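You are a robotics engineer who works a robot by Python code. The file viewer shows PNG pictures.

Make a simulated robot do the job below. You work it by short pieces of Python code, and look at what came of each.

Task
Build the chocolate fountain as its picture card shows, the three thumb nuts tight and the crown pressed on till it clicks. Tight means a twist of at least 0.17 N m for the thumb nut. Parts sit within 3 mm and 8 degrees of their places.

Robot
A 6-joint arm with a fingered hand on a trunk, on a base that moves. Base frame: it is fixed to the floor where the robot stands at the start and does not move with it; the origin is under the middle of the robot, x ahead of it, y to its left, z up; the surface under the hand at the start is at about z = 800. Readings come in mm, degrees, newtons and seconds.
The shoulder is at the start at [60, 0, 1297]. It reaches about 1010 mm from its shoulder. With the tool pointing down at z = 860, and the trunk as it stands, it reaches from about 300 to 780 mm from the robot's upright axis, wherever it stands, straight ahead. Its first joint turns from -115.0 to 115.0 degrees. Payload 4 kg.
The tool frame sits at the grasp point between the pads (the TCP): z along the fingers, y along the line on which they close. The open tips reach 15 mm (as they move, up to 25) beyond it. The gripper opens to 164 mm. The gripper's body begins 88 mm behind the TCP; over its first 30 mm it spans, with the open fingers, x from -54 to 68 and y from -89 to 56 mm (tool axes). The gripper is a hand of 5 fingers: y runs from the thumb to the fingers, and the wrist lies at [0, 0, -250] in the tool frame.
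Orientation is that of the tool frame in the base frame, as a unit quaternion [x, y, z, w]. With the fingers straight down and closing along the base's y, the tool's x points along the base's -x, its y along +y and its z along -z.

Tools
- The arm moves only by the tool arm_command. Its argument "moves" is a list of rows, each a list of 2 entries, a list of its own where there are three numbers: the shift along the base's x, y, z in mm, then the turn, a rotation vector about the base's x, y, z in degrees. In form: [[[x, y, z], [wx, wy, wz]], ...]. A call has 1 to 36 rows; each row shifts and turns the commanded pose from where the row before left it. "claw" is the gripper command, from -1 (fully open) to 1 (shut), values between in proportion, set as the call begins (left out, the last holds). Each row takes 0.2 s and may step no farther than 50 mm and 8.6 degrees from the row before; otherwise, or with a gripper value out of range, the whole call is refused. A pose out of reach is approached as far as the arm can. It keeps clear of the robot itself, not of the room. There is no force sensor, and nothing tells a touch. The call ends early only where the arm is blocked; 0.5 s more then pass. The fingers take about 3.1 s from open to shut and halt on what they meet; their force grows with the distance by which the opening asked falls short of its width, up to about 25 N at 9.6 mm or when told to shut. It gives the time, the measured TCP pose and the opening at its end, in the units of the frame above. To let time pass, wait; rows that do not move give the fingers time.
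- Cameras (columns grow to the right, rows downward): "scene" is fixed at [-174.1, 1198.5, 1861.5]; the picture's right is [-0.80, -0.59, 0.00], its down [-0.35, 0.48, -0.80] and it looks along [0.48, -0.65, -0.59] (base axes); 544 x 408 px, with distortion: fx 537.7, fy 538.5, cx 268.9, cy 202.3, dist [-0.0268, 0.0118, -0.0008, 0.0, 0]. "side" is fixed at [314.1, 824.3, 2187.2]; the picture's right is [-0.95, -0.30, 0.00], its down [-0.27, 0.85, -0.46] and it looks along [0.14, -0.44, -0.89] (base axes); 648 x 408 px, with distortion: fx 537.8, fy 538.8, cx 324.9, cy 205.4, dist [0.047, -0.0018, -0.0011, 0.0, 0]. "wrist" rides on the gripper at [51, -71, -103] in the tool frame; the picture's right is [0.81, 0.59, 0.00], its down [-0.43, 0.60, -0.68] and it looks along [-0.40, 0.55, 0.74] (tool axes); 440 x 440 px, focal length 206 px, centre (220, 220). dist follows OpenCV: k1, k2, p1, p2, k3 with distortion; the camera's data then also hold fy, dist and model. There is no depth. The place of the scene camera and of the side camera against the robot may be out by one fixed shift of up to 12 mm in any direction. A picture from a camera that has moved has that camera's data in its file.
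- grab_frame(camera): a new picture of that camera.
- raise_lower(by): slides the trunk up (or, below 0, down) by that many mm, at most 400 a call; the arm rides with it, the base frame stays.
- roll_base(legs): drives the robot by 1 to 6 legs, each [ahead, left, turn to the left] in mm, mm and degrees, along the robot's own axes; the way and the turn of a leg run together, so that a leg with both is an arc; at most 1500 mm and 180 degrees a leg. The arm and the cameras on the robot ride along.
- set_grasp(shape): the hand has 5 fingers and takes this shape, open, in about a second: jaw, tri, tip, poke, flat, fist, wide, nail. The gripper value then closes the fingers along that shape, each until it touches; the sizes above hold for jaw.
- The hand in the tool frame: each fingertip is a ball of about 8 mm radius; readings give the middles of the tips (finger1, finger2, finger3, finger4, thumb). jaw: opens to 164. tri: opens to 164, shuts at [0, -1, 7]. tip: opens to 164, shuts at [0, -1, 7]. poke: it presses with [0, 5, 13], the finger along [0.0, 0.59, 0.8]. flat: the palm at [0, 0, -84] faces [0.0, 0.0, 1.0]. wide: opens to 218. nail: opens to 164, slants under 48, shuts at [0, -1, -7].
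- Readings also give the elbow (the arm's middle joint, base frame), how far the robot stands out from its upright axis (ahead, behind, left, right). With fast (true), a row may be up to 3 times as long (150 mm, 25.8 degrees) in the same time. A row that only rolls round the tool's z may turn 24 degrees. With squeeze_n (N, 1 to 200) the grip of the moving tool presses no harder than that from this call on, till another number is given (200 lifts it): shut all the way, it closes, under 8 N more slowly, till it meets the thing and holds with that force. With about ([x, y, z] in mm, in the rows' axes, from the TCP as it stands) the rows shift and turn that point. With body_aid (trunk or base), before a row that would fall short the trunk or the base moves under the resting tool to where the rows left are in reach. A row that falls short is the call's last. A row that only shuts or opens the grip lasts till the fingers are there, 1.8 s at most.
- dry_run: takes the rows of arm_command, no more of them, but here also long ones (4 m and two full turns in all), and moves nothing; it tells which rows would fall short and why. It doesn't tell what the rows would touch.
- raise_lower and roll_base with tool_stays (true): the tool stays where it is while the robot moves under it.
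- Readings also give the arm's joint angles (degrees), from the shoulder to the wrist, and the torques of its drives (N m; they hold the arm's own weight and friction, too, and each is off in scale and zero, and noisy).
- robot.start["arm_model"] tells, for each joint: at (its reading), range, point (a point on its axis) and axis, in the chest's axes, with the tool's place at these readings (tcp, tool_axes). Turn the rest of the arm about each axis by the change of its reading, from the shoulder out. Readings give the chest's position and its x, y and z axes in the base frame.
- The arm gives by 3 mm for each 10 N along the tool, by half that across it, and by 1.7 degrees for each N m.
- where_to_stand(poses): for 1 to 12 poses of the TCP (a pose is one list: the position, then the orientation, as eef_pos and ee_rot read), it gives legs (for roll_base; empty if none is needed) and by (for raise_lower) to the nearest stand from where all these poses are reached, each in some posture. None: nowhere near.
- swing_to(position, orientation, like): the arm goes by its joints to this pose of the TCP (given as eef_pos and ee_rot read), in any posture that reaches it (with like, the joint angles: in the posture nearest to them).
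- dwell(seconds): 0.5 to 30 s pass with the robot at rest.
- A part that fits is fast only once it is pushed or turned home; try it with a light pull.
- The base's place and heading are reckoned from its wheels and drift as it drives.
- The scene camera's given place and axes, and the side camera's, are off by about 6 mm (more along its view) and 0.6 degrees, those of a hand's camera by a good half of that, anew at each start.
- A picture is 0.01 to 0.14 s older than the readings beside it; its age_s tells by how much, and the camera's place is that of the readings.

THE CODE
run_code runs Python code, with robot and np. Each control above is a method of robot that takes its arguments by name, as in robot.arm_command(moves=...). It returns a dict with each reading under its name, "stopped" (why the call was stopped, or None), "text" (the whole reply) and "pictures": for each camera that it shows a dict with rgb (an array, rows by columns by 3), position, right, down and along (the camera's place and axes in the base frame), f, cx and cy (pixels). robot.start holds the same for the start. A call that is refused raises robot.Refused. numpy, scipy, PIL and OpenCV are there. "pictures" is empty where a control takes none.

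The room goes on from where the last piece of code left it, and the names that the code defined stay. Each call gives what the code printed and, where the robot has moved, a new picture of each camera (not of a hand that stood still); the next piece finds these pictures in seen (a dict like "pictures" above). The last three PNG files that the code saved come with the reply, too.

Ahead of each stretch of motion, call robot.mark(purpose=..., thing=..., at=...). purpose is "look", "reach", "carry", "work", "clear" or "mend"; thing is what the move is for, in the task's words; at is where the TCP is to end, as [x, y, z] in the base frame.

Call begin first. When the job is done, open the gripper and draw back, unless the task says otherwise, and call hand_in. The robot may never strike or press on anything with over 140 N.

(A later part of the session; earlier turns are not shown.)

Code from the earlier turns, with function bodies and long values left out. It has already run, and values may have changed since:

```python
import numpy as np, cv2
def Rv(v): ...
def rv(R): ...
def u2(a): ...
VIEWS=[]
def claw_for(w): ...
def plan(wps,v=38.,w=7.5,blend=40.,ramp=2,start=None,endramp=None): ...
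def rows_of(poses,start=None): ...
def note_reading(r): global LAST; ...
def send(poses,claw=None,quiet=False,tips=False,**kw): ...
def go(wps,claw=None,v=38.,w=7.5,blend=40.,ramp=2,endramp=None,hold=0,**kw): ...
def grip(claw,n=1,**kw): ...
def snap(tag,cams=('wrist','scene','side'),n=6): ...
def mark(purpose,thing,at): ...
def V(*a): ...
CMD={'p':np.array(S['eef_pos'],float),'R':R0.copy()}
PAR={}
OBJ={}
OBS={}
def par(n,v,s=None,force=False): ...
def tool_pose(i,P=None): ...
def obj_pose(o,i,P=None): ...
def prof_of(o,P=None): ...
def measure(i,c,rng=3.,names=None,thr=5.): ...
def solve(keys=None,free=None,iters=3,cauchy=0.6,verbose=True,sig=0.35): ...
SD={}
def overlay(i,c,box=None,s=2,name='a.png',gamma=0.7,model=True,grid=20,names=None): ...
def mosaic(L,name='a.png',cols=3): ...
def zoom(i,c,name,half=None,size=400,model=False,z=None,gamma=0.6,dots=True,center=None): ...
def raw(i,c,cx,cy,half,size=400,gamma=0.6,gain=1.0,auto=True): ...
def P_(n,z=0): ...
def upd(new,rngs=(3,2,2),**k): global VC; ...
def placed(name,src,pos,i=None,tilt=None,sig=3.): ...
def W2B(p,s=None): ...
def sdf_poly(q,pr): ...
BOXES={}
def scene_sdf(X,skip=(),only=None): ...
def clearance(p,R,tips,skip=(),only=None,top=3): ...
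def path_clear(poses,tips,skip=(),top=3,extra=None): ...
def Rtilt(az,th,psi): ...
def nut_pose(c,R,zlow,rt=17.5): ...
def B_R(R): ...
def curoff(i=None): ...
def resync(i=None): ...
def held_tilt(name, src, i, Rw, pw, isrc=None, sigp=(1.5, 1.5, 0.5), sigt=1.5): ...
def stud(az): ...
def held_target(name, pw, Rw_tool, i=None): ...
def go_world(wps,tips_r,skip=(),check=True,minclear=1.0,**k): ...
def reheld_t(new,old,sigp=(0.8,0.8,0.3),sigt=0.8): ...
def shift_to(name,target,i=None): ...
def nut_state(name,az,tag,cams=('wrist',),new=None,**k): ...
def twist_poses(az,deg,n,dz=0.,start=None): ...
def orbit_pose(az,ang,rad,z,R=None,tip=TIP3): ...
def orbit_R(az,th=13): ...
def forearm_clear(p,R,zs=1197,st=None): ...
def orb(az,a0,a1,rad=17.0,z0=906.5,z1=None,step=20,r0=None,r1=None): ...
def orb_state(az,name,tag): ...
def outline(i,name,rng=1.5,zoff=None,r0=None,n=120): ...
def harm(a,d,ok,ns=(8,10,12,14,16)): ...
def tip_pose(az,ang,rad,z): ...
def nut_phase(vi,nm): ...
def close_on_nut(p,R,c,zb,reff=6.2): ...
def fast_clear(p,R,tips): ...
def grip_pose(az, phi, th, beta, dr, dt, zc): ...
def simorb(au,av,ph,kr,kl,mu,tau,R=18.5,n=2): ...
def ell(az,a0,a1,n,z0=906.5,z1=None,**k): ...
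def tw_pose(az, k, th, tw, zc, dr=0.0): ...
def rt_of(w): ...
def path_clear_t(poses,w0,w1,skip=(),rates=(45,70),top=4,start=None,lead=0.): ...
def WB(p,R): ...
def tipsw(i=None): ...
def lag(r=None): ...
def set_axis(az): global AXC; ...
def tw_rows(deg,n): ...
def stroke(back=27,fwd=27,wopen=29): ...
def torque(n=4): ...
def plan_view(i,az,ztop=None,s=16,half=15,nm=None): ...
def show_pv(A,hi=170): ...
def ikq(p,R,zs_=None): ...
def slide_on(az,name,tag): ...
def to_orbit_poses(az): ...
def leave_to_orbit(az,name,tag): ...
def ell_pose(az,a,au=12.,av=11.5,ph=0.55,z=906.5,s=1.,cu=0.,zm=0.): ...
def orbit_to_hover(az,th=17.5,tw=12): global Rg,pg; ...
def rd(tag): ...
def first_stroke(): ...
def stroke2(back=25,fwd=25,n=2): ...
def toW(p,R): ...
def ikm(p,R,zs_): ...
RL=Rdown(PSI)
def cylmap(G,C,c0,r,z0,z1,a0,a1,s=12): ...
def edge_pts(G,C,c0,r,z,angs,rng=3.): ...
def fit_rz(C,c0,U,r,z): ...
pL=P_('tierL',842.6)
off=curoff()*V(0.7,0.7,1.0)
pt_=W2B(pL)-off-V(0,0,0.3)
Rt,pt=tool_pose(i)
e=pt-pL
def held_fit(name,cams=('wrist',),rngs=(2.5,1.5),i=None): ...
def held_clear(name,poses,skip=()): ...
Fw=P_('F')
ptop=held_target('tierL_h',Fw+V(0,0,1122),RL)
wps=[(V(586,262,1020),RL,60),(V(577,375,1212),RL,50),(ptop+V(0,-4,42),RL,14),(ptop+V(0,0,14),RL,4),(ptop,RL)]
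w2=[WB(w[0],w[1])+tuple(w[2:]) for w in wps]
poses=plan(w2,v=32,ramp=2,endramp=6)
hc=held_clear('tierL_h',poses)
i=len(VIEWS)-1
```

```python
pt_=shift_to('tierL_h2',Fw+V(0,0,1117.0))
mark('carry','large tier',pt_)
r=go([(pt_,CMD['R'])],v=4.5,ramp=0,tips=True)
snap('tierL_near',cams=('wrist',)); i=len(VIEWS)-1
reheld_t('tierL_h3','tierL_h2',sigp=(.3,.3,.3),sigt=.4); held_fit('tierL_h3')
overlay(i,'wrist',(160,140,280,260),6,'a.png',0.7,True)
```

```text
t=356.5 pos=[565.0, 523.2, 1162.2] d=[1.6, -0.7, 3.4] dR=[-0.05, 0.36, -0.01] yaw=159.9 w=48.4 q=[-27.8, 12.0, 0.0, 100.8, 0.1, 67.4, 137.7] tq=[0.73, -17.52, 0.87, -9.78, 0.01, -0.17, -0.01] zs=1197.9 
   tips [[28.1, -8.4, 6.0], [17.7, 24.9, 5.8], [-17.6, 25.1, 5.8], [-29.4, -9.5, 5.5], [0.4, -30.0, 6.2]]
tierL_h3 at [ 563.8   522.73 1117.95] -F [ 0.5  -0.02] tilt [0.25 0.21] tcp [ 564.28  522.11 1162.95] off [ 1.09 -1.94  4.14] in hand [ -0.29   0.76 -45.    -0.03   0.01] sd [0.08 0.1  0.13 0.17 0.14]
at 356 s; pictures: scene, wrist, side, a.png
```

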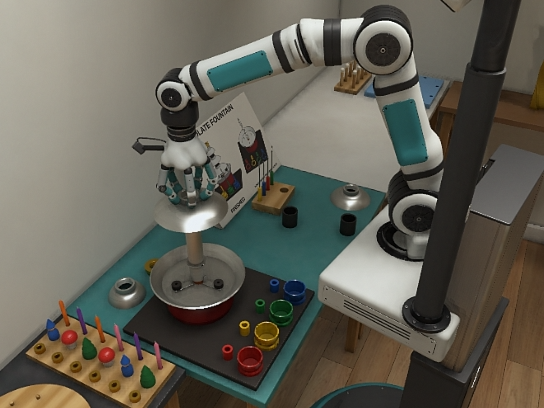

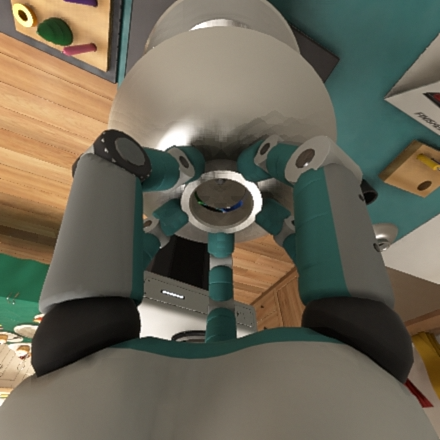

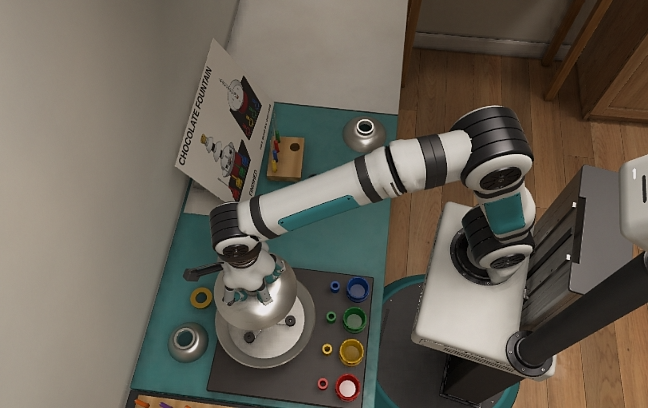

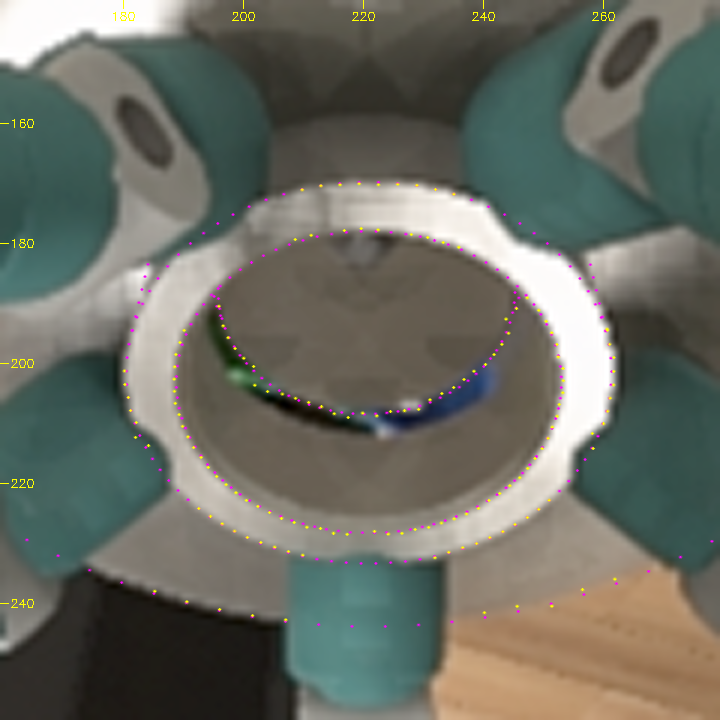

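```python
pt_=shift_to('tierL_h3',Fw+V(0,0,1117.95-14))
mark('carry','large tier',pt_)
r=go([(pt_,CMD['R'])],v=5,ramp=1,endramp=0,tips=True)
snap('tierL_in',cams=('wrist',)); i=len(VIEWS)-1
reheld_t('tierL_h4','tierL_h3',sigp=(.5,.5,.8),sigt=.8); R_,p_=held_fit('tierL_h4')
L=[overlay(i,'wrist',(150,130,290,270),5,None,0.7,True)]
if p_[2]<1106 and abs(PAR['tierL_h4.z']+45)<0.8:
    tcp=tool_pose(i)[1]; pt_=shift_to('tierL_h4',Fw+V(0,0,p_[2]-(tcp[2]-1066)))
    mark('carry','large tier',pt_)
    r=go([(pt_,CMD['R'])],v=13,ramp=1,endramp=3,tips=True)
    snap('tierL_low2',cams=('wrist','scene','side')); i=len(VIEWS)-1
    reheld_t('tierL_h5','tierL_h4',sigp=(.5,.5,.8),sigt=.8); R_,p_=held_fit('tierL_h5',('wrist','scene','side'))
    L.append(overlay(i,'wrist',(80,120,360,400),2.5,None,0.7,True))
    overlay(i,'scene',(130,150,260,280),6,'b.png',0.7,False)
mosaic(L,'a.png',2)
```

```text
t=357.7 pos=[563.7, 524.9, 1149.1] d=[0.8, 1.0, 4.3] dR=[-0.15, 0.49, -0.01] yaw=159.9 w=48.4 q=[-27.9, 12.8, 0.0, 101.9, 0.1, 65.5, 137.7] tq=[1.2, -18.11, 0.6, -9.77, 0.0, -0.12, -0.08] zs=1197.9 
   tips [[28.1, -8.4, 6.0], [17.7, 24.9, 5.8], [-17.6, 25.1, 5.8], [-29.4, -9.5, 5.5], [0.4, -30.0, 6.2]]
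tierL_h4 at [ 563.26  523.45 1104.  ] -F [-0.03  0.7 ] tilt [0.16 0.22] tcp [ 563.7   522.87 1149.  ] off [ 1.02 -1.2   4.19] in hand [ -0.29   0.8  -44.99   0.06  -0.04] sd [0.08 0.1  0.15 0.18 0.15]
t=359.7 pos=[563.9, 522.7, 1063.6] d=[1.0, -0.6, 1.8] dR=[-0.05, 0.36, -0.01] yaw=159.9 w=47.8 q=[-27.8, 18.3, 0.0, 107.4, 0.1, 54.5, 137.7] tq=[0.38, -17.89, 0.59, -9.34, -0.01, -0.08, -0.01] zs=1197.9 
   tips [[28.1, -8.4, 6.0], [17.7, 24.9, 5.8], [-17.6, 25.1, 5.8], [-29.4, -9.5, 5.5], [0.4, -30.0, 6.2]]
tierL_h5 at [ 563.05  521.93 1019.17] -F [-0.25 -0.83] tilt [ 0.12 -0.02] tcp [ 563.46  521.41 1064.48] off [ 0.74 -1.97  2.67] in hand [ -0.29   0.61 -45.3    0.13  -0.03] sd [0.06 0.07 0.22 0.14 0.16]
at 360 s; pictures: scene, wrist, side, b.png, a.png
```

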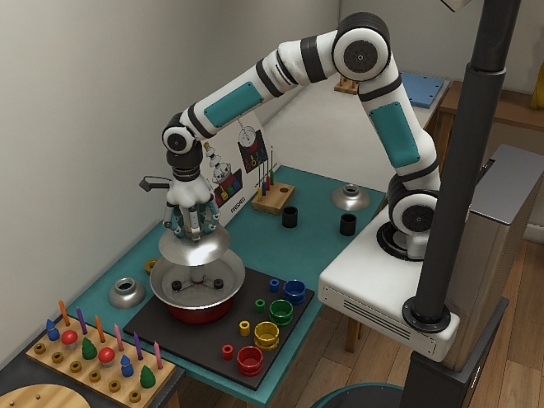

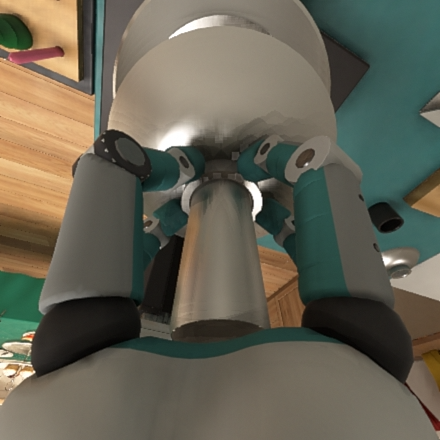

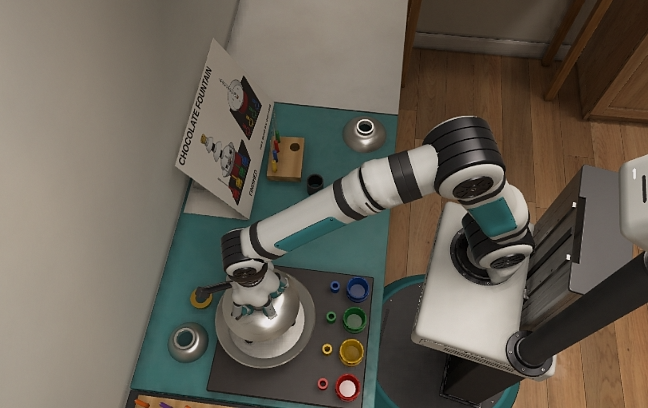

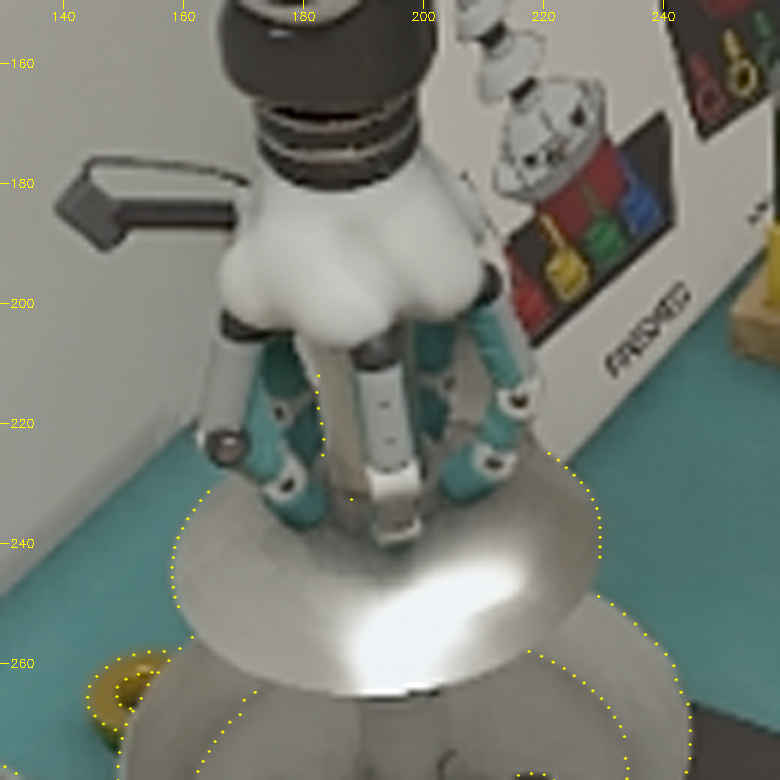

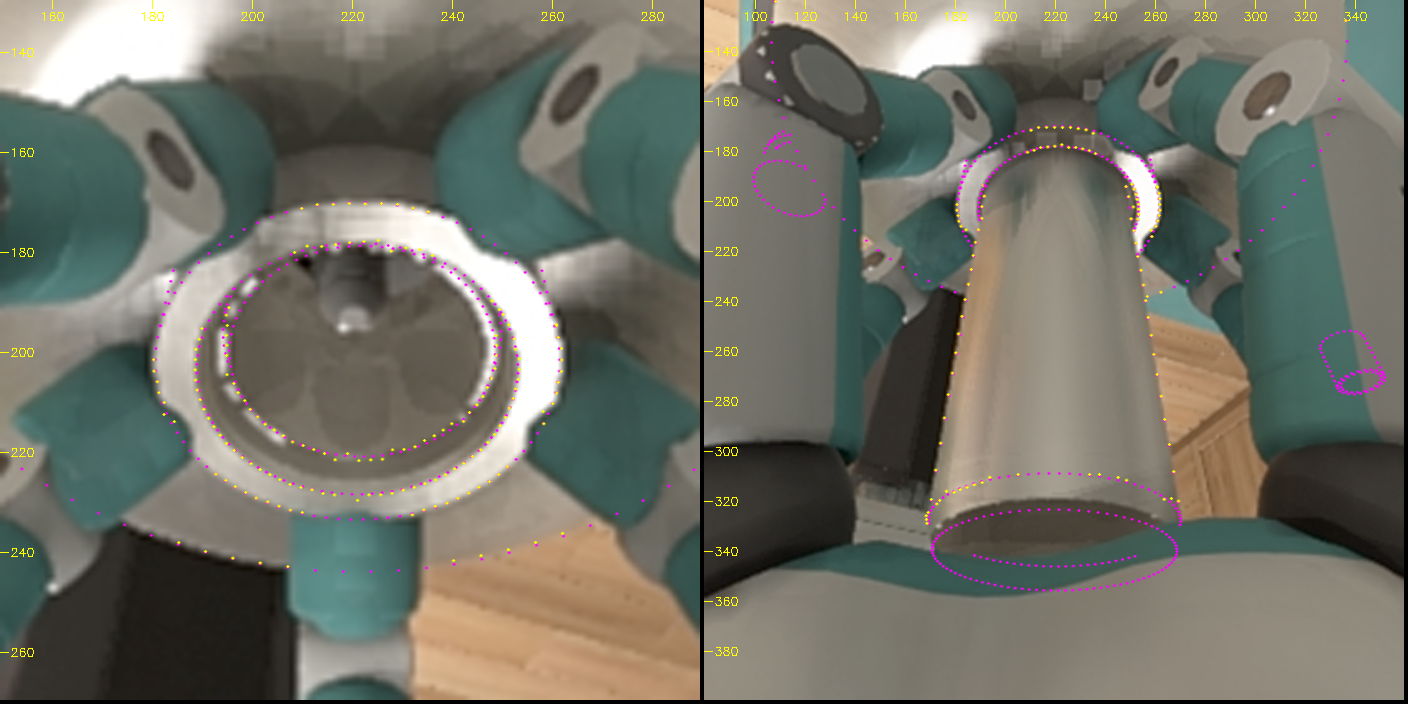

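```python
pt_=CMD['p']+V(0,0.3,-6)
mark('carry','large tier',pt_)
r=go([(pt_,CMD['R'])],v=4,ramp=0,tips=False)
mark('clear','large tier',CMD['p'])
r=grip(claw_for(62),1)
snap('tierL_done'); i=len(VIEWS)-1
placed('tierL2','tierL_h5',[Fw[0],Fw[1],935.7],tilt=1.0,sig=2.)
def world_fit(name,cams=('wrist','scene','side'),rngs=(4,2.5,1.5),i=None):
    i=len(VIEWS)-1 if i is None else i
    for rng in rngs:
        for c in cams: measure(i,c,rng if c=='wrist' else rng*.6)
        solve([kk for kk in OBS if kk[0]==i or kk[2]==name],free=lambda n:n.split('.')[0] in(name,f'v{i}'),verbose=False)
    R_,p_=obj_pose(OBJ[name],i); print(name,'at',p_.round(2),'-F',(p_-P_('F'))[:2].round(2),'tilt',np.degrees(R_[:2,2]).round(2),'sd z',round(SD.get(name+'.z',-1),2),'tcp',tool_pose(i)[1].round(2),'off',curoff(i).round(2))
    return R_,p_
world_fit('tierL2')
overlay(i,'wrist',(0,0,440,440),2,'a.png',0.7,False)
mosaic([zoom(i,'scene','tierL2',60,size=700,model=True),zoom(i,'side','tierL2',60,size=700,model=True)],'b.png',2)
```

```text
t=360.4 pos=[564.4, 523.6, 1059.1] d=[1.5, 0.0, 3.3] dR=[-0.05, 0.36, -0.01] yaw=159.9 w=47.8 q=[-27.8, 18.9, 0.0, 107.7, 0.1, 53.6, 137.6] tq=[1.0, -18.42, 0.98, -9.2, -0.03, -0.14, -0.05] zs=1197.9 
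t=361.8 pos=[564.1, 523.4, 1058.6] d=[1.2, -0.2, 2.8] dR=[-0.05, 0.36, -0.01] yaw=159.9 w=61.2 q=[-27.8, 18.8, 0.0, 107.6, 0.1, 53.7, 137.6] tq=[1.0, -17.59, 0.71, -8.44, 0.01, -0.03, -0.01] zs=1197.9 
   tips [[36.3, -12.2, 7.5], [21.8, 30.7, 7.2], [-23.2, 31.9, 7.2], [-36.3, -12.4, 7.6], [0.0, -38.0, 6.0]]
tierL2 at [564.57 523.11 935.65] -F [1.27 0.36] tilt [-0.33 -0.23] sd z 0.32 tcp [ 563.78  521.02 1059.34] off [ 1.06 -2.65  3.53]
at 362 s; pictures: scene, wrist, side, a.png, b.png
```

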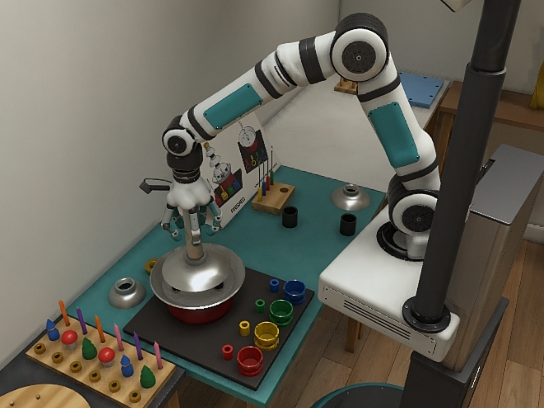

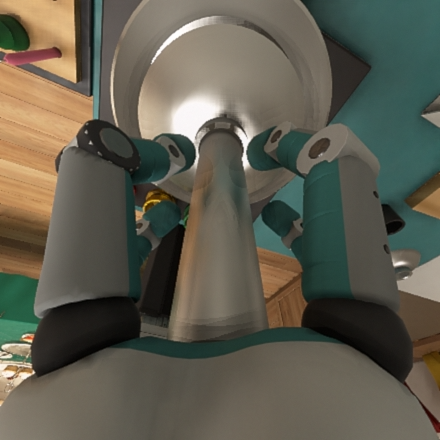

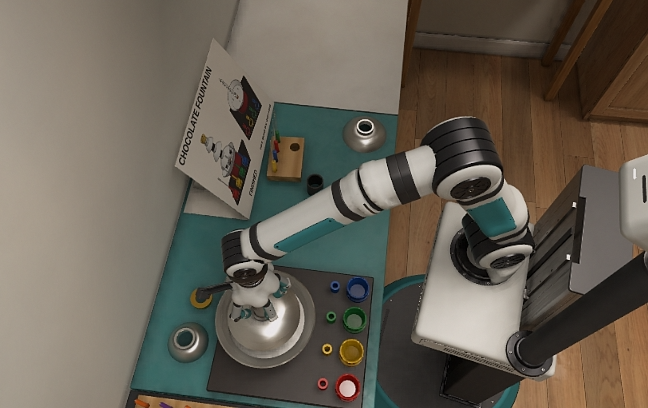

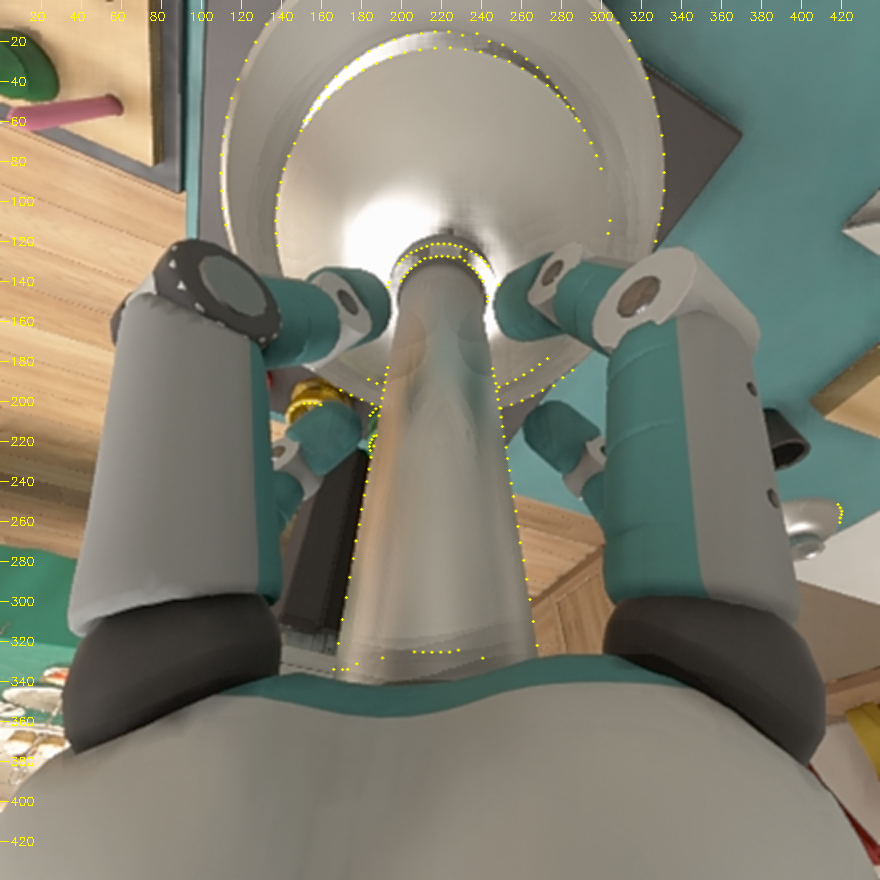

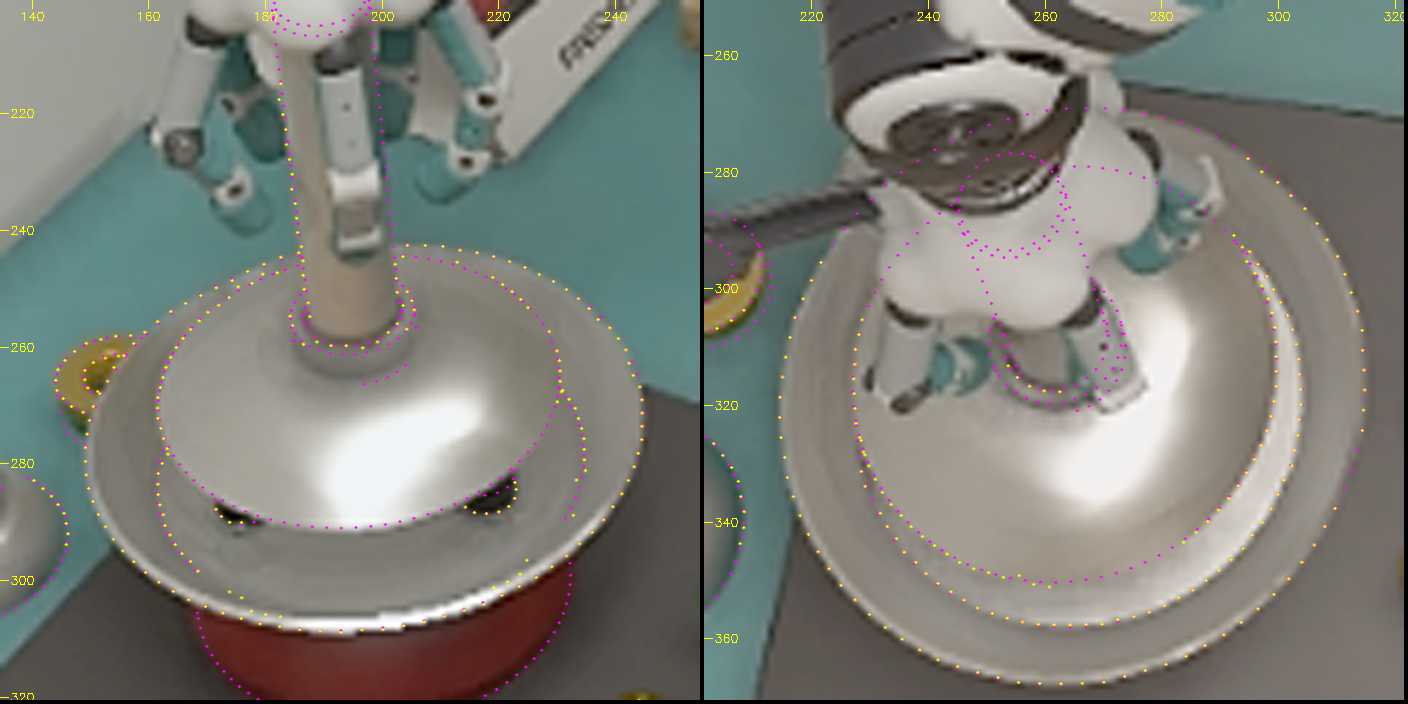

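```python
print({k:(np.round(v[0]).tolist(),np.round(v[2]).tolist()) for k,v in BOXES.items()})
def fetch(name,label,ztcp,w0,w1,R,mid=None,hover=20,zup=1170):
    i=len(VIEWS)-1; pc=tool_pose(i)[1]; Rc=toW(CMD['p'],CMD['R'])[1]; pt=P_(name,ztcp); d=(pt-pc)*V(1,1,0); d/=np.linalg.norm(d)
    Rm=lambda s:Rv(rv(R@Rc.T)*s)@Rc
    wps=[(V(pc[0],pc[1],zup+12),Rc,14),(V(pc[0],pc[1],zup)+85*d,Rm(0.12),40)]+(mid or [])+[(pt-35*d+V(0,0,110),R,45),(pt+V(0,0,hover+25),R,10),(pt+V(0,0,hover),R)]
    w2=[WB(w[0],w[1])+tuple(w[2:]) for w in wps]; w2[0]=(V(*CMD['p'][:2],w2[0][0][2]),CMD['R'],14)
    poses=plan(w2,v=42,ramp=2,endramp=4)
    cl=path_clear_t(poses,w0,w1,top=6); print(len(poses),cl)
    rr=robot.dry_run(moves=rows_of(poses))['text']
    assert cl[0][0]>5 and 'every row is in reach' in rr,rr
    mark('reach',label,poses[-1][0]); r=send(poses,claw_for(w1),tips=True)
    snap(name+'_hover'); i=len(VIEWS)-1
    upd([(i,'wrist')],rngs=(3,1.5))
    Rt,pt_=tool_pose(i); pt=P_(name,ztcp); print(name,pt,'err',pt_-pt-V(0,0,hover),rv(Rt@R.T),'off',curoff())
    overlay(i,'wrist',(0,0,440,440),2.2,'a.png',0.7,False)
fetch('sp1','spacer',851.5,62,62,RL)
```

```text
{'table': ([600.0, 250.0, 777.0], [280.0, 520.0, 20.0]), 'foot0': ([593.0, 487.0, 892.0], [22.0, 8.0, 2.0]), 'foot1': ([579.0, 567.0, 892.0], [22.0, 8.0, 2.0]), 'foot2': ([517.0, 515.0, 892.0], [22.0, 8.0, 2.0]), 'board': ([498.0, 511.0, 806.0], [188.0, 168.0, 9.0]), 'block': ([690.0, 29.0, 812.0], [50.0, 70.0, 14.0]), 'card': ([839.0, 46.0, 930.0], [217.0, 151.0, 2.0]), 'wall': ([922.0, 587.0, 1200.0], [50.0, 900.0, 600.0]), 'candles': ([640.0, 795.0, 855.0], [175.0, 42.0, 56.0])}
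20 [(9.3, 'tower2', 'f2dist', 0, 62), (12.1, 'sp1', 'f4dist', 19, 62), (22.6, 'aug2', 'f1dist', 2, 62), (31.9, 'block', 'f1dist', 19, 62), (58.7, 'table', 'f1dist', 19, 62), (76.2, 'tierL2', 'f1dist', 0, 62)]
t=366.8 pos=[578.4, 93.0, 874.0] d=[1.4, -2.0, 2.5] dR=[-0.05, 0.36, -0.01] yaw=159.9 w=61.4 q=[23.1, 38.6, 0.0, 109.7, -0.2, 31.8, 87.0] tq=[0.4, -21.47, 0.47, -6.07, -0.08, -0.01, -0.01] zs=1197.5 
   tips [[36.3, -12.2, 7.5], [21.8, 30.7, 7.2], [-23.1, 32.7, 6.3], [-36.3, -12.4, 7.6], [0.6, -39.7, 6.0]]
n 67475 median|r| 0.144 max step v123.z 0.93
n 67483 median|r| 0.144 max step v123.z 0.16
sp1 [577.85  95.14 851.5 ] err [ 1.02 -2.53  1.89] [-0.19  0.37  0.01] off [ 1.01 -2.55  1.89]
at 367 s; pictures: scene, wrist, side, a.png
```

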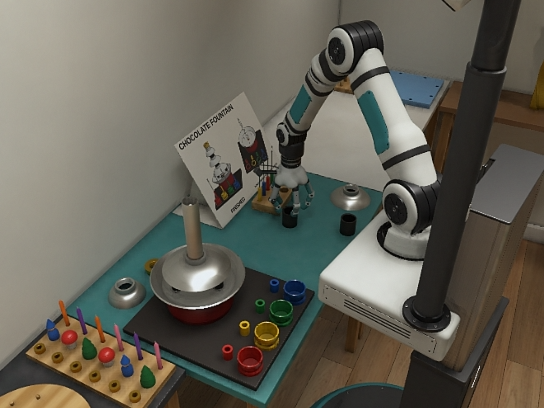

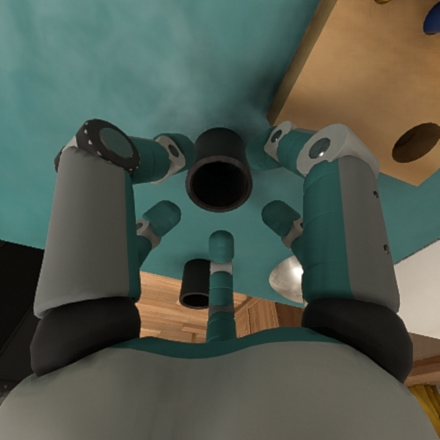

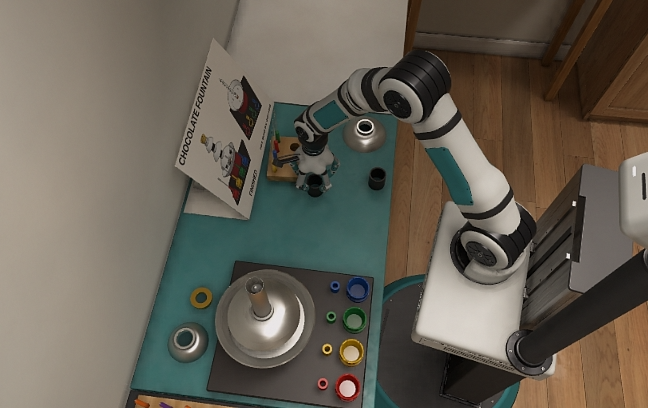

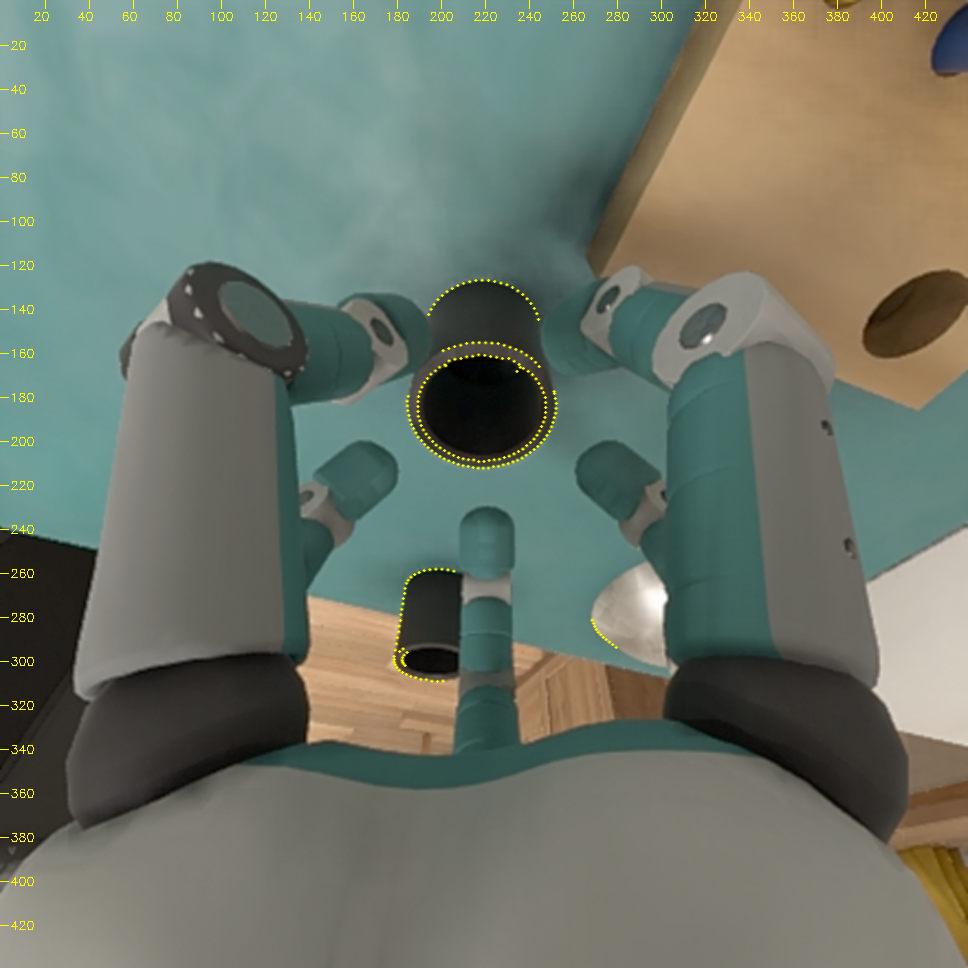

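```python
for n,(x,y) in dict(fY=(702,83),fB=(711,49),fR=(719,16),fG=(729,-18)).items(): BOXES[n]=(V(x,y,905),np.eye(3),V(8,8,85))
def take(name,label,ztcp,R,sq=12,zc=1.0):
    p=P_(name,ztcp); off=curoff()*V(0.8,0.8,1.0); pt_=W2B(p)-off-V(0,0,zc)
    mark('reach',label,pt_)
    r=go([(pt_,B_R(R))],v=9,ramp=1,quiet=True)
    snap(name+'_low',cams=('wrist',)); i=len(VIEWS)-1; upd([(i,'wrist')],rngs=(2,))
    Rt,pt=tool_pose(i); e=pt-P_(name,ztcp); print('err',e)
    assert np.hypot(e[0],e[1])<2.2 and e[2]<1.5
    r=grip(1.0,1,squeeze_n=sq)
    snap(name+'_grip',cams=('wrist',)); i=len(VIEWS)-1
    Rw,pw=obj_pose(OBJ[name],i-1); held_tilt(name+'_g',name,i,Rw,pw,sigt=1.0)
    return held_fit(name+'_g')
def to_tower(name,label,zorg,R,mid,zcross,v=36,cams=('wrist','scene','side')):
    i=len(VIEWS)-1; pc=tool_pose(i)[1]; Rc=toW(CMD['p'],CMD['R'])[1]; Fw=P_('F'); ptop=held_target(name,Fw+V(0,0,zorg),R)
    d=(ptop-pc)*V(1,1,0); d/=np.linalg.norm(d); Rm=lambda s:Rv(rv(R@Rc.T)*s)@Rc
    wps=[(pc+V(0,0,60),Rc,30)]+mid+[(V(*ptop[:2],zcross+6)-130*d,R,50),(V(*ptop[:2],zcross)-4*d,R,12),(ptop+V(0,0,10),R,4),(ptop,R)]
    w2=[WB(w[0],w[1])+tuple(w[2:]) for w in wps]; w2[0]=(CMD['p']+V(0,0,60),CMD['R'],30); w2[-1]=(w2[-1][0]-OFFT,w2[-1][1]); w2[-2]=(w2[-2][0]-OFFT,w2[-2][1],4)
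    poses=plan(w2,v=v,ramp=3,endramp=6)
    hc=held_clear(name,poses); pcl=path_clear(poses,31.,top=3); print(len(poses),hc,pcl)
    rr=robot.dry_run(moves=rows_of(poses))['text']
    assert min(hc[1:-3])[0]>8 and pcl[0][0]>5 and 'every row is in reach' in rr,rr
    mark('carry',label,poses[-1][0]); r=send(poses,tips=True)
    snap(name+'_over'); i=len(VIEWS)-1
    reheld_t(name+'2',name,sigp=(1,1,1),sigt=1.5); out=held_fit(name+'2',cams,(4,2.5,1.5))
    overlay(i,'wrist',(100,60,340,300),3.5,'a.png',0.7,False)
    mosaic([zoom(i,'scene',name+'2',45,size=700),zoom(i,'side',name+'2',50,size=700)],'b.png',2)
    return out
OFFT=V(0.8,-2.0,0)
R_,p_=take('sp1','spacer',851.5,RL)
assert np.hypot(*np.degrees(R_[:2,2]))<2 and 42<LAST['grip_width']<50
to_tower('sp1_g','spacer',1143,RL,[],1220)
```

```text
n 67726 median|r| 0.144 max step v124.z 0.76
err [-0.59 -0.25 -0.84]
t=369.4 pos=[575.9, 96.2, 851.5] d=[-0.3, -0.8, 2.9] dR=[-0.05, 0.36, -0.01] yaw=159.9 w=45.3 q=[22.9, 41.4, 0.0, 109.3, -0.3, 29.4, 87.2] tq=[1.27, -21.79, 0.66, -5.93, -0.07, -0.05, -0.02] zs=1197.5 
   tips [[27.5, -9.4, 6.7], [16.2, 23.5, 5.6], [-17.9, 24.1, 6.4], [-28.7, -9.3, 6.6], [-0.6, -29.1, 6.0]]
sp1_g at [576.29  95.13 797.23] -F [  13.01 -427.64] tilt [ 1.16 -1.59] tcp [576.96  94.73 851.18] off [-0.11 -2.44  2.57] in hand [ -0.75   0.44 -53.96   1.63   1.25] sd [0.29 0.29 0.3  0.37 0.39]
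23 [(-0.7, 'table'), (10.7, 'table'), (25.8, 'block'), (40.5, 'block'), (69.0, 'block'), (99.5, 'block'), (118.6, 'fY'), (134.7, 'fY'), (151.5, 'fY'), (170.5, 'fY'), (193.4, 'fY'), (174.8, 'basin'), (183.3, 'basin'), (190.0, 'tierL2'), (194.3, 'tierL2'), (80.2, 'tower2'), (51.7, 'tower2'), (31.1, 'tower2'), (26.6, 'tower2'), (25.0, 'tower2'), (15.8, 'tower2'), (6.2, 'tower2'), (1.4, 'tower2')] [(22.7, 'block', 'f1dist', 0), (41.8, 'tower2', 'f2dist', 22), (44.4, 'table', 'f1dist', 0)]
t=375.1 pos=[562.7, 523.4, 1200.9] d=[-0.5, -0.7, 3.9] dR=[-0.05, 0.36, -0.0] yaw=159.9 w=44.6 q=[-27.8, 10.5, 0.0, 97.3, 0.1, 72.5, 137.7] tq=[1.56, -16.58, 0.5, -10.24, -0.07, -0.1, -0.06] zs=1198.0 
   tips [[27.5, -9.4, 6.7], [16.2, 23.5, 5.6], [-17.2, 23.7, 6.1], [-28.5, -9.3, 6.6], [-0.6, -29.1, 6.0]]
sp1_g2 at [ 562.47  523.31 1147.57] -F [-0.81  0.54] tilt [ 2.17 -2.42] tcp [ 563.27  522.37 1201.09] off [ 0.28 -1.87  4.13] in hand [  0.21  -0.51 -53.53   0.88   1.09] sd [0.21 0.25 0.27 0.32 0.31]
at 375 s; pictures: scene, wrist, side, a.png, b.png
```

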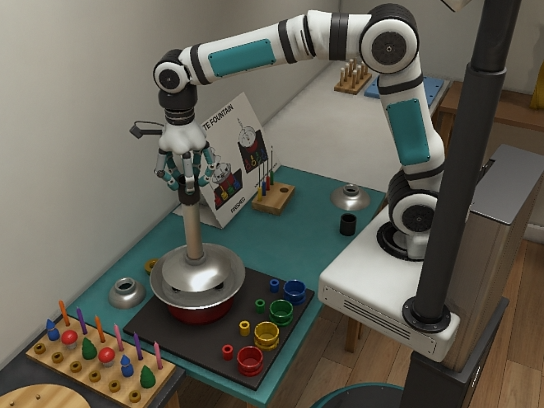

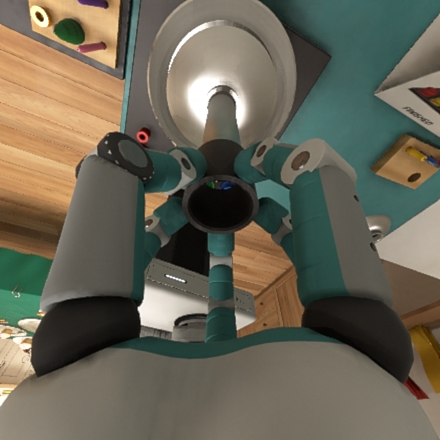

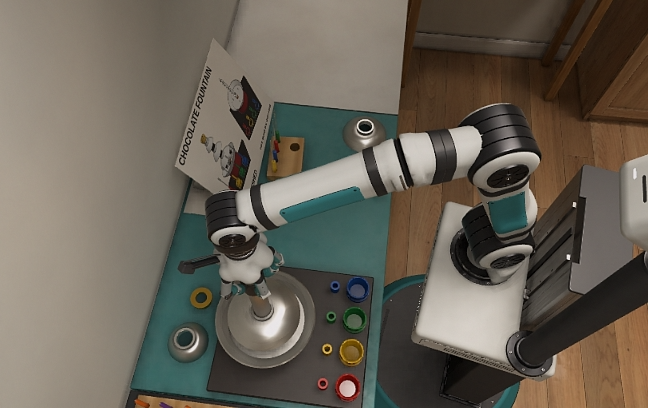

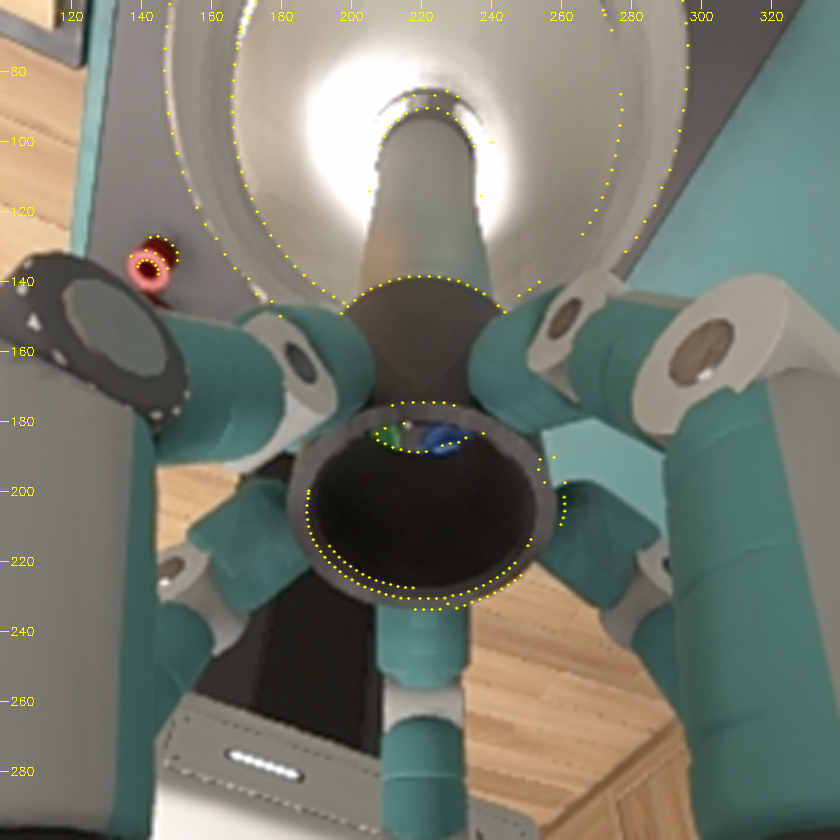

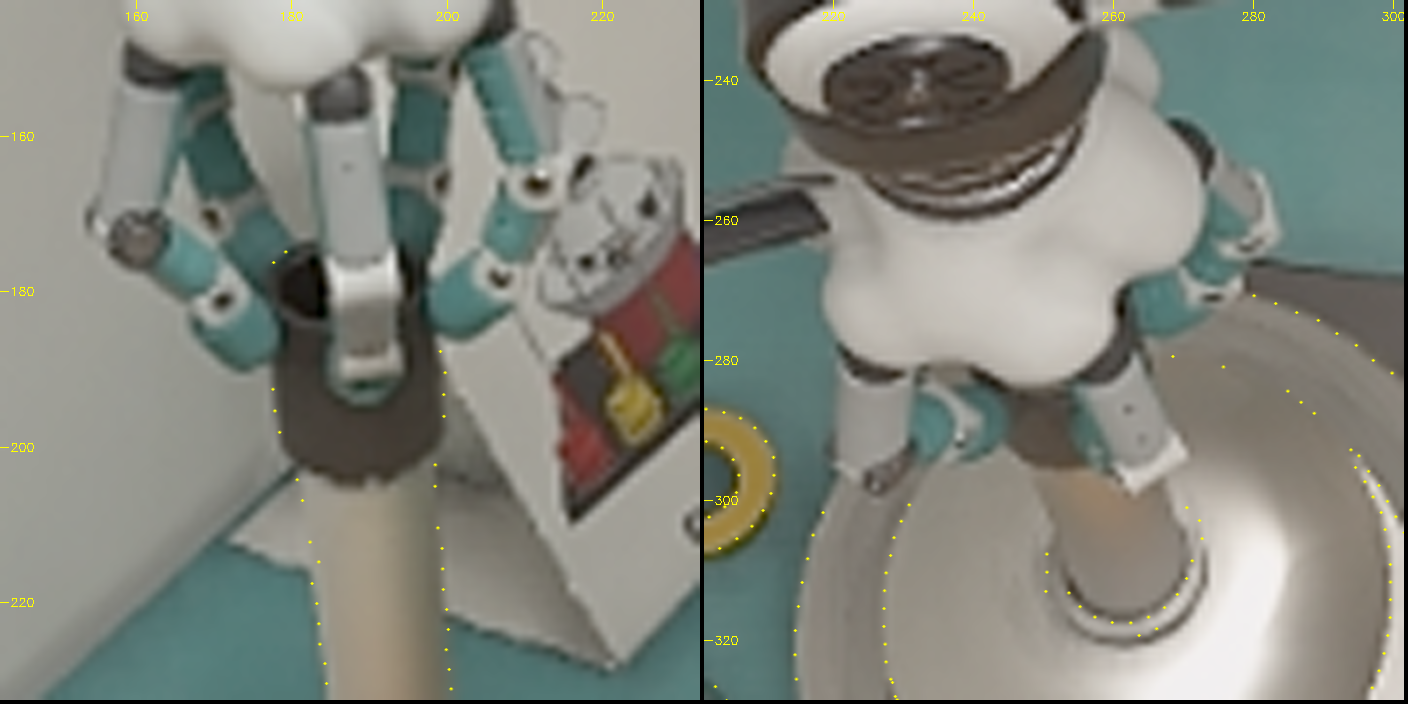

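```python
i=len(VIEWS)-1
o=OBJ['sp1_g2']; print(o['prof'],o['edges'],o['sils'],o.get('pol'),o.get('force'))
def reinit(name,xyz,sp=1.0,st=1.0):
    for a,v_ in zip('xyz',xyz): par(f'{name}.{a}',v_,sp,force=True)
    for a in 'ab': par(f'{name}.{a}',0.,st,force=True)
    for kk in [kk for kk in OBS if kk[2]==name]: del OBS[kk]
reinit('sp1_g2',(-0.1,0.3,-53.3))
overlay(i,'wrist',(170,125,270,245),7,'c.png',0.6,True,names=[])
held_fit('sp1_g2',('wrist','scene','side'),(1.5,1.2))
overlay(i,'wrist',(170,125,270,245),7,'a.png',0.6,True)
```

```text
[('Sp.ri', 0.0), ('Sp.ro', 0.0), ('Sp.ro', 'Sp.h'), ('Sp.ri', 'Sp.h')] [0, 1, 2, 3] [1] None None
sp1_g2 at [ 562.64  523.71 1149.57] -F [-0.64  0.94] tilt [ 0.5  -0.04] tcp [ 562.99  522.08 1200.95] off [ 0.01 -2.17  3.99] in hand [  0.57   0.2  -51.4   -1.57  -0.54] sd [0.25 0.26 0.22 0.34 0.25]
at 375 s; pictures: c.png, a.png
```

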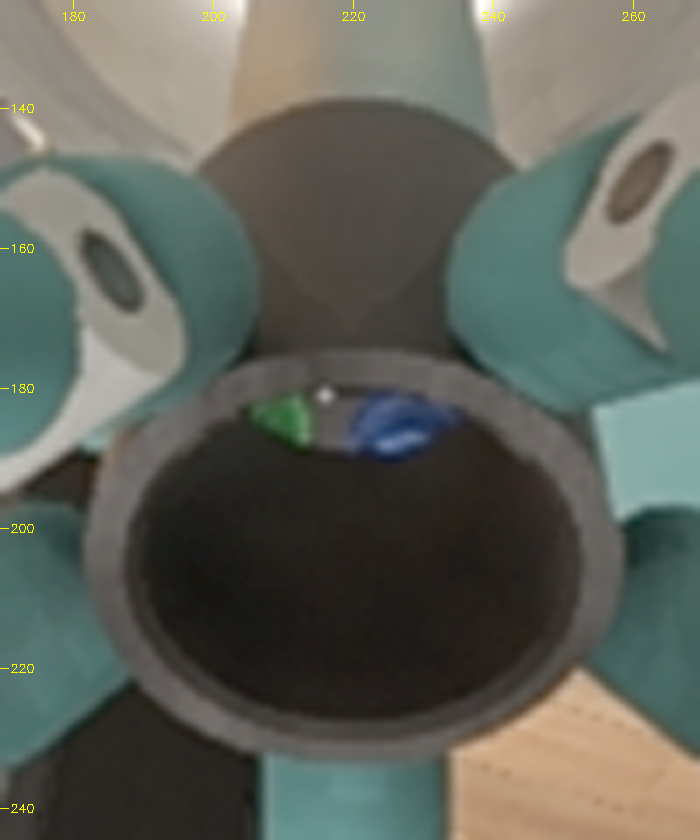

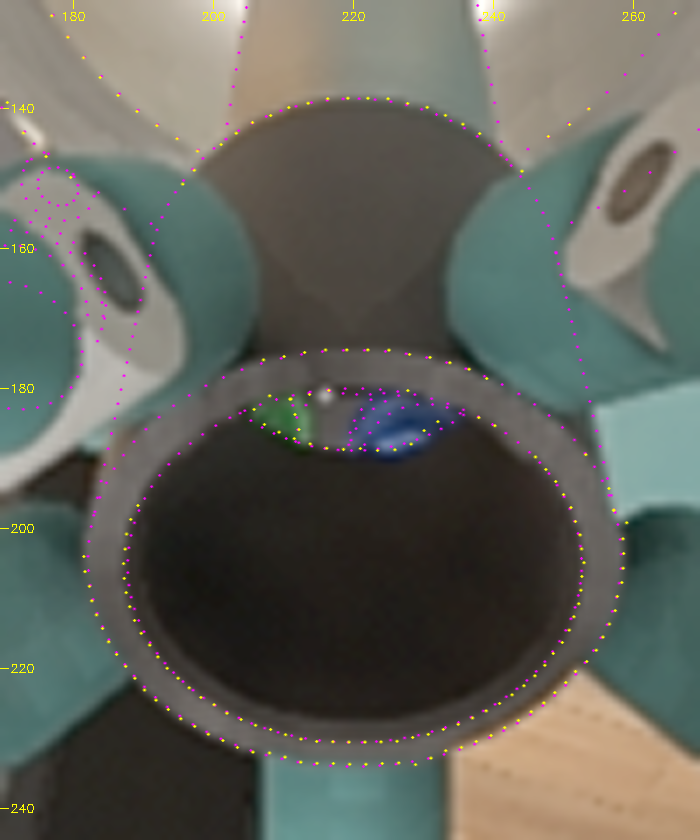

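```python
def thread_on(name,label,zin,ztcp=None,zorg=None,cams=('wrist',)):
    Fw=P_('F'); i=len(VIEWS)-1; R_,p_=obj_pose(OBJ[name],i); z0=PAR[name+'.z']
    pa=shift_to(name,Fw+V(0,0,p_[2]-4)); pb=shift_to(name,Fw+V(0,0,zin))
    mark('carry',label,pb)
    go([(pa,CMD['R'],0),(pb,CMD['R'])],v=5,ramp=0,endramp=0,quiet=True)
    n1=name+'a'; snap(name+'_in',cams=('wrist',)); i=len(VIEWS)-1
    reheld_t(n1,name,sigp=(.5,.5,.8),sigt=.8); R_,p_=held_fit(n1,rngs=(1.5,1.2)); print(LAST['joint torques'])
    L=[overlay(i,'wrist',(150,120,290,260),5,None,0.6,True)]; mosaic(L,'a.png',1)
    assert p_[2]<zin+2.5 and abs(PAR[n1+'.z']-z0)<1.0
    tcp=tool_pose(i)[1]; zt=zorg if zorg is not None else p_[2]-(tcp[2]-ztcp); zt=max(zt,p_[2]-(tcp[2]-1060))
    pt_=shift_to(n1,Fw+V(0,0,zt)); mark('carry',label,pt_)
    go([(pt_,CMD['R'])],v=16,ramp=1,endramp=4,tips=True)
    n2=name+'b'; snap(name+'_down',cams=cams); i=len(VIEWS)-1
    reheld_t(n2,n1,sigp=(.5,.5,.8),sigt=.8); R_,p_=held_fit(n2,cams,rngs=(1.5,1.2))
    L.append(overlay(i,'wrist',(80,120,360,400),2.5,None,0.7,True)); mosaic(L,'a.png',2)
    return n2
n2=thread_on('sp1_g2','spacer',1128,ztcp=1060.5)
```

```text
sp1_g2a at [ 563.91  522.41 1127.53] -F [ 0.63 -0.36] tilt [ 0.49 -0.15] tcp [ 564.02  520.51 1178.54] off [ 0.38 -2.79  3.15] in hand [  0.42   1.79 -51.01   0.04  -0.1 ] sd [0.22 0.24 0.22 0.3  0.22]
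[0.45, -16.46, -0.11, -9.12, -0.2, -0.04, 0.06]
t=379.0 pos=[563.6, 522.6, 1061.3] d=[0.4, -1.0, 4.0] dR=[-0.05, 0.36, -0.0] yaw=159.9 w=44.8 q=[-27.7, 18.6, 0.0, 107.5, 0.1, 54.1, 137.6] tq=[0.49, -18.65, 1.01, -8.55, -0.04, -0.12, 0.08] zs=1198.0 
   tips [[27.5, -9.4, 6.7], [16.2, 23.5, 5.6], [-17.2, 23.7, 6.1], [-28.7, -11.0, 6.1], [-0.6, -29.1, 6.0]]
sp1_g2b at [ 563.88  522.56 1010.55] -F [ 0.6  -0.21] tilt [0.76 0.36] tcp [ 564.    520.8  1061.11] off [ 0.99 -2.87  3.76] in hand [  0.3    1.66 -50.57  -0.47   0.28] sd [0.19 0.22 0.39 0.26 0.21]
at 379 s; pictures: scene, wrist, side, a.png
```

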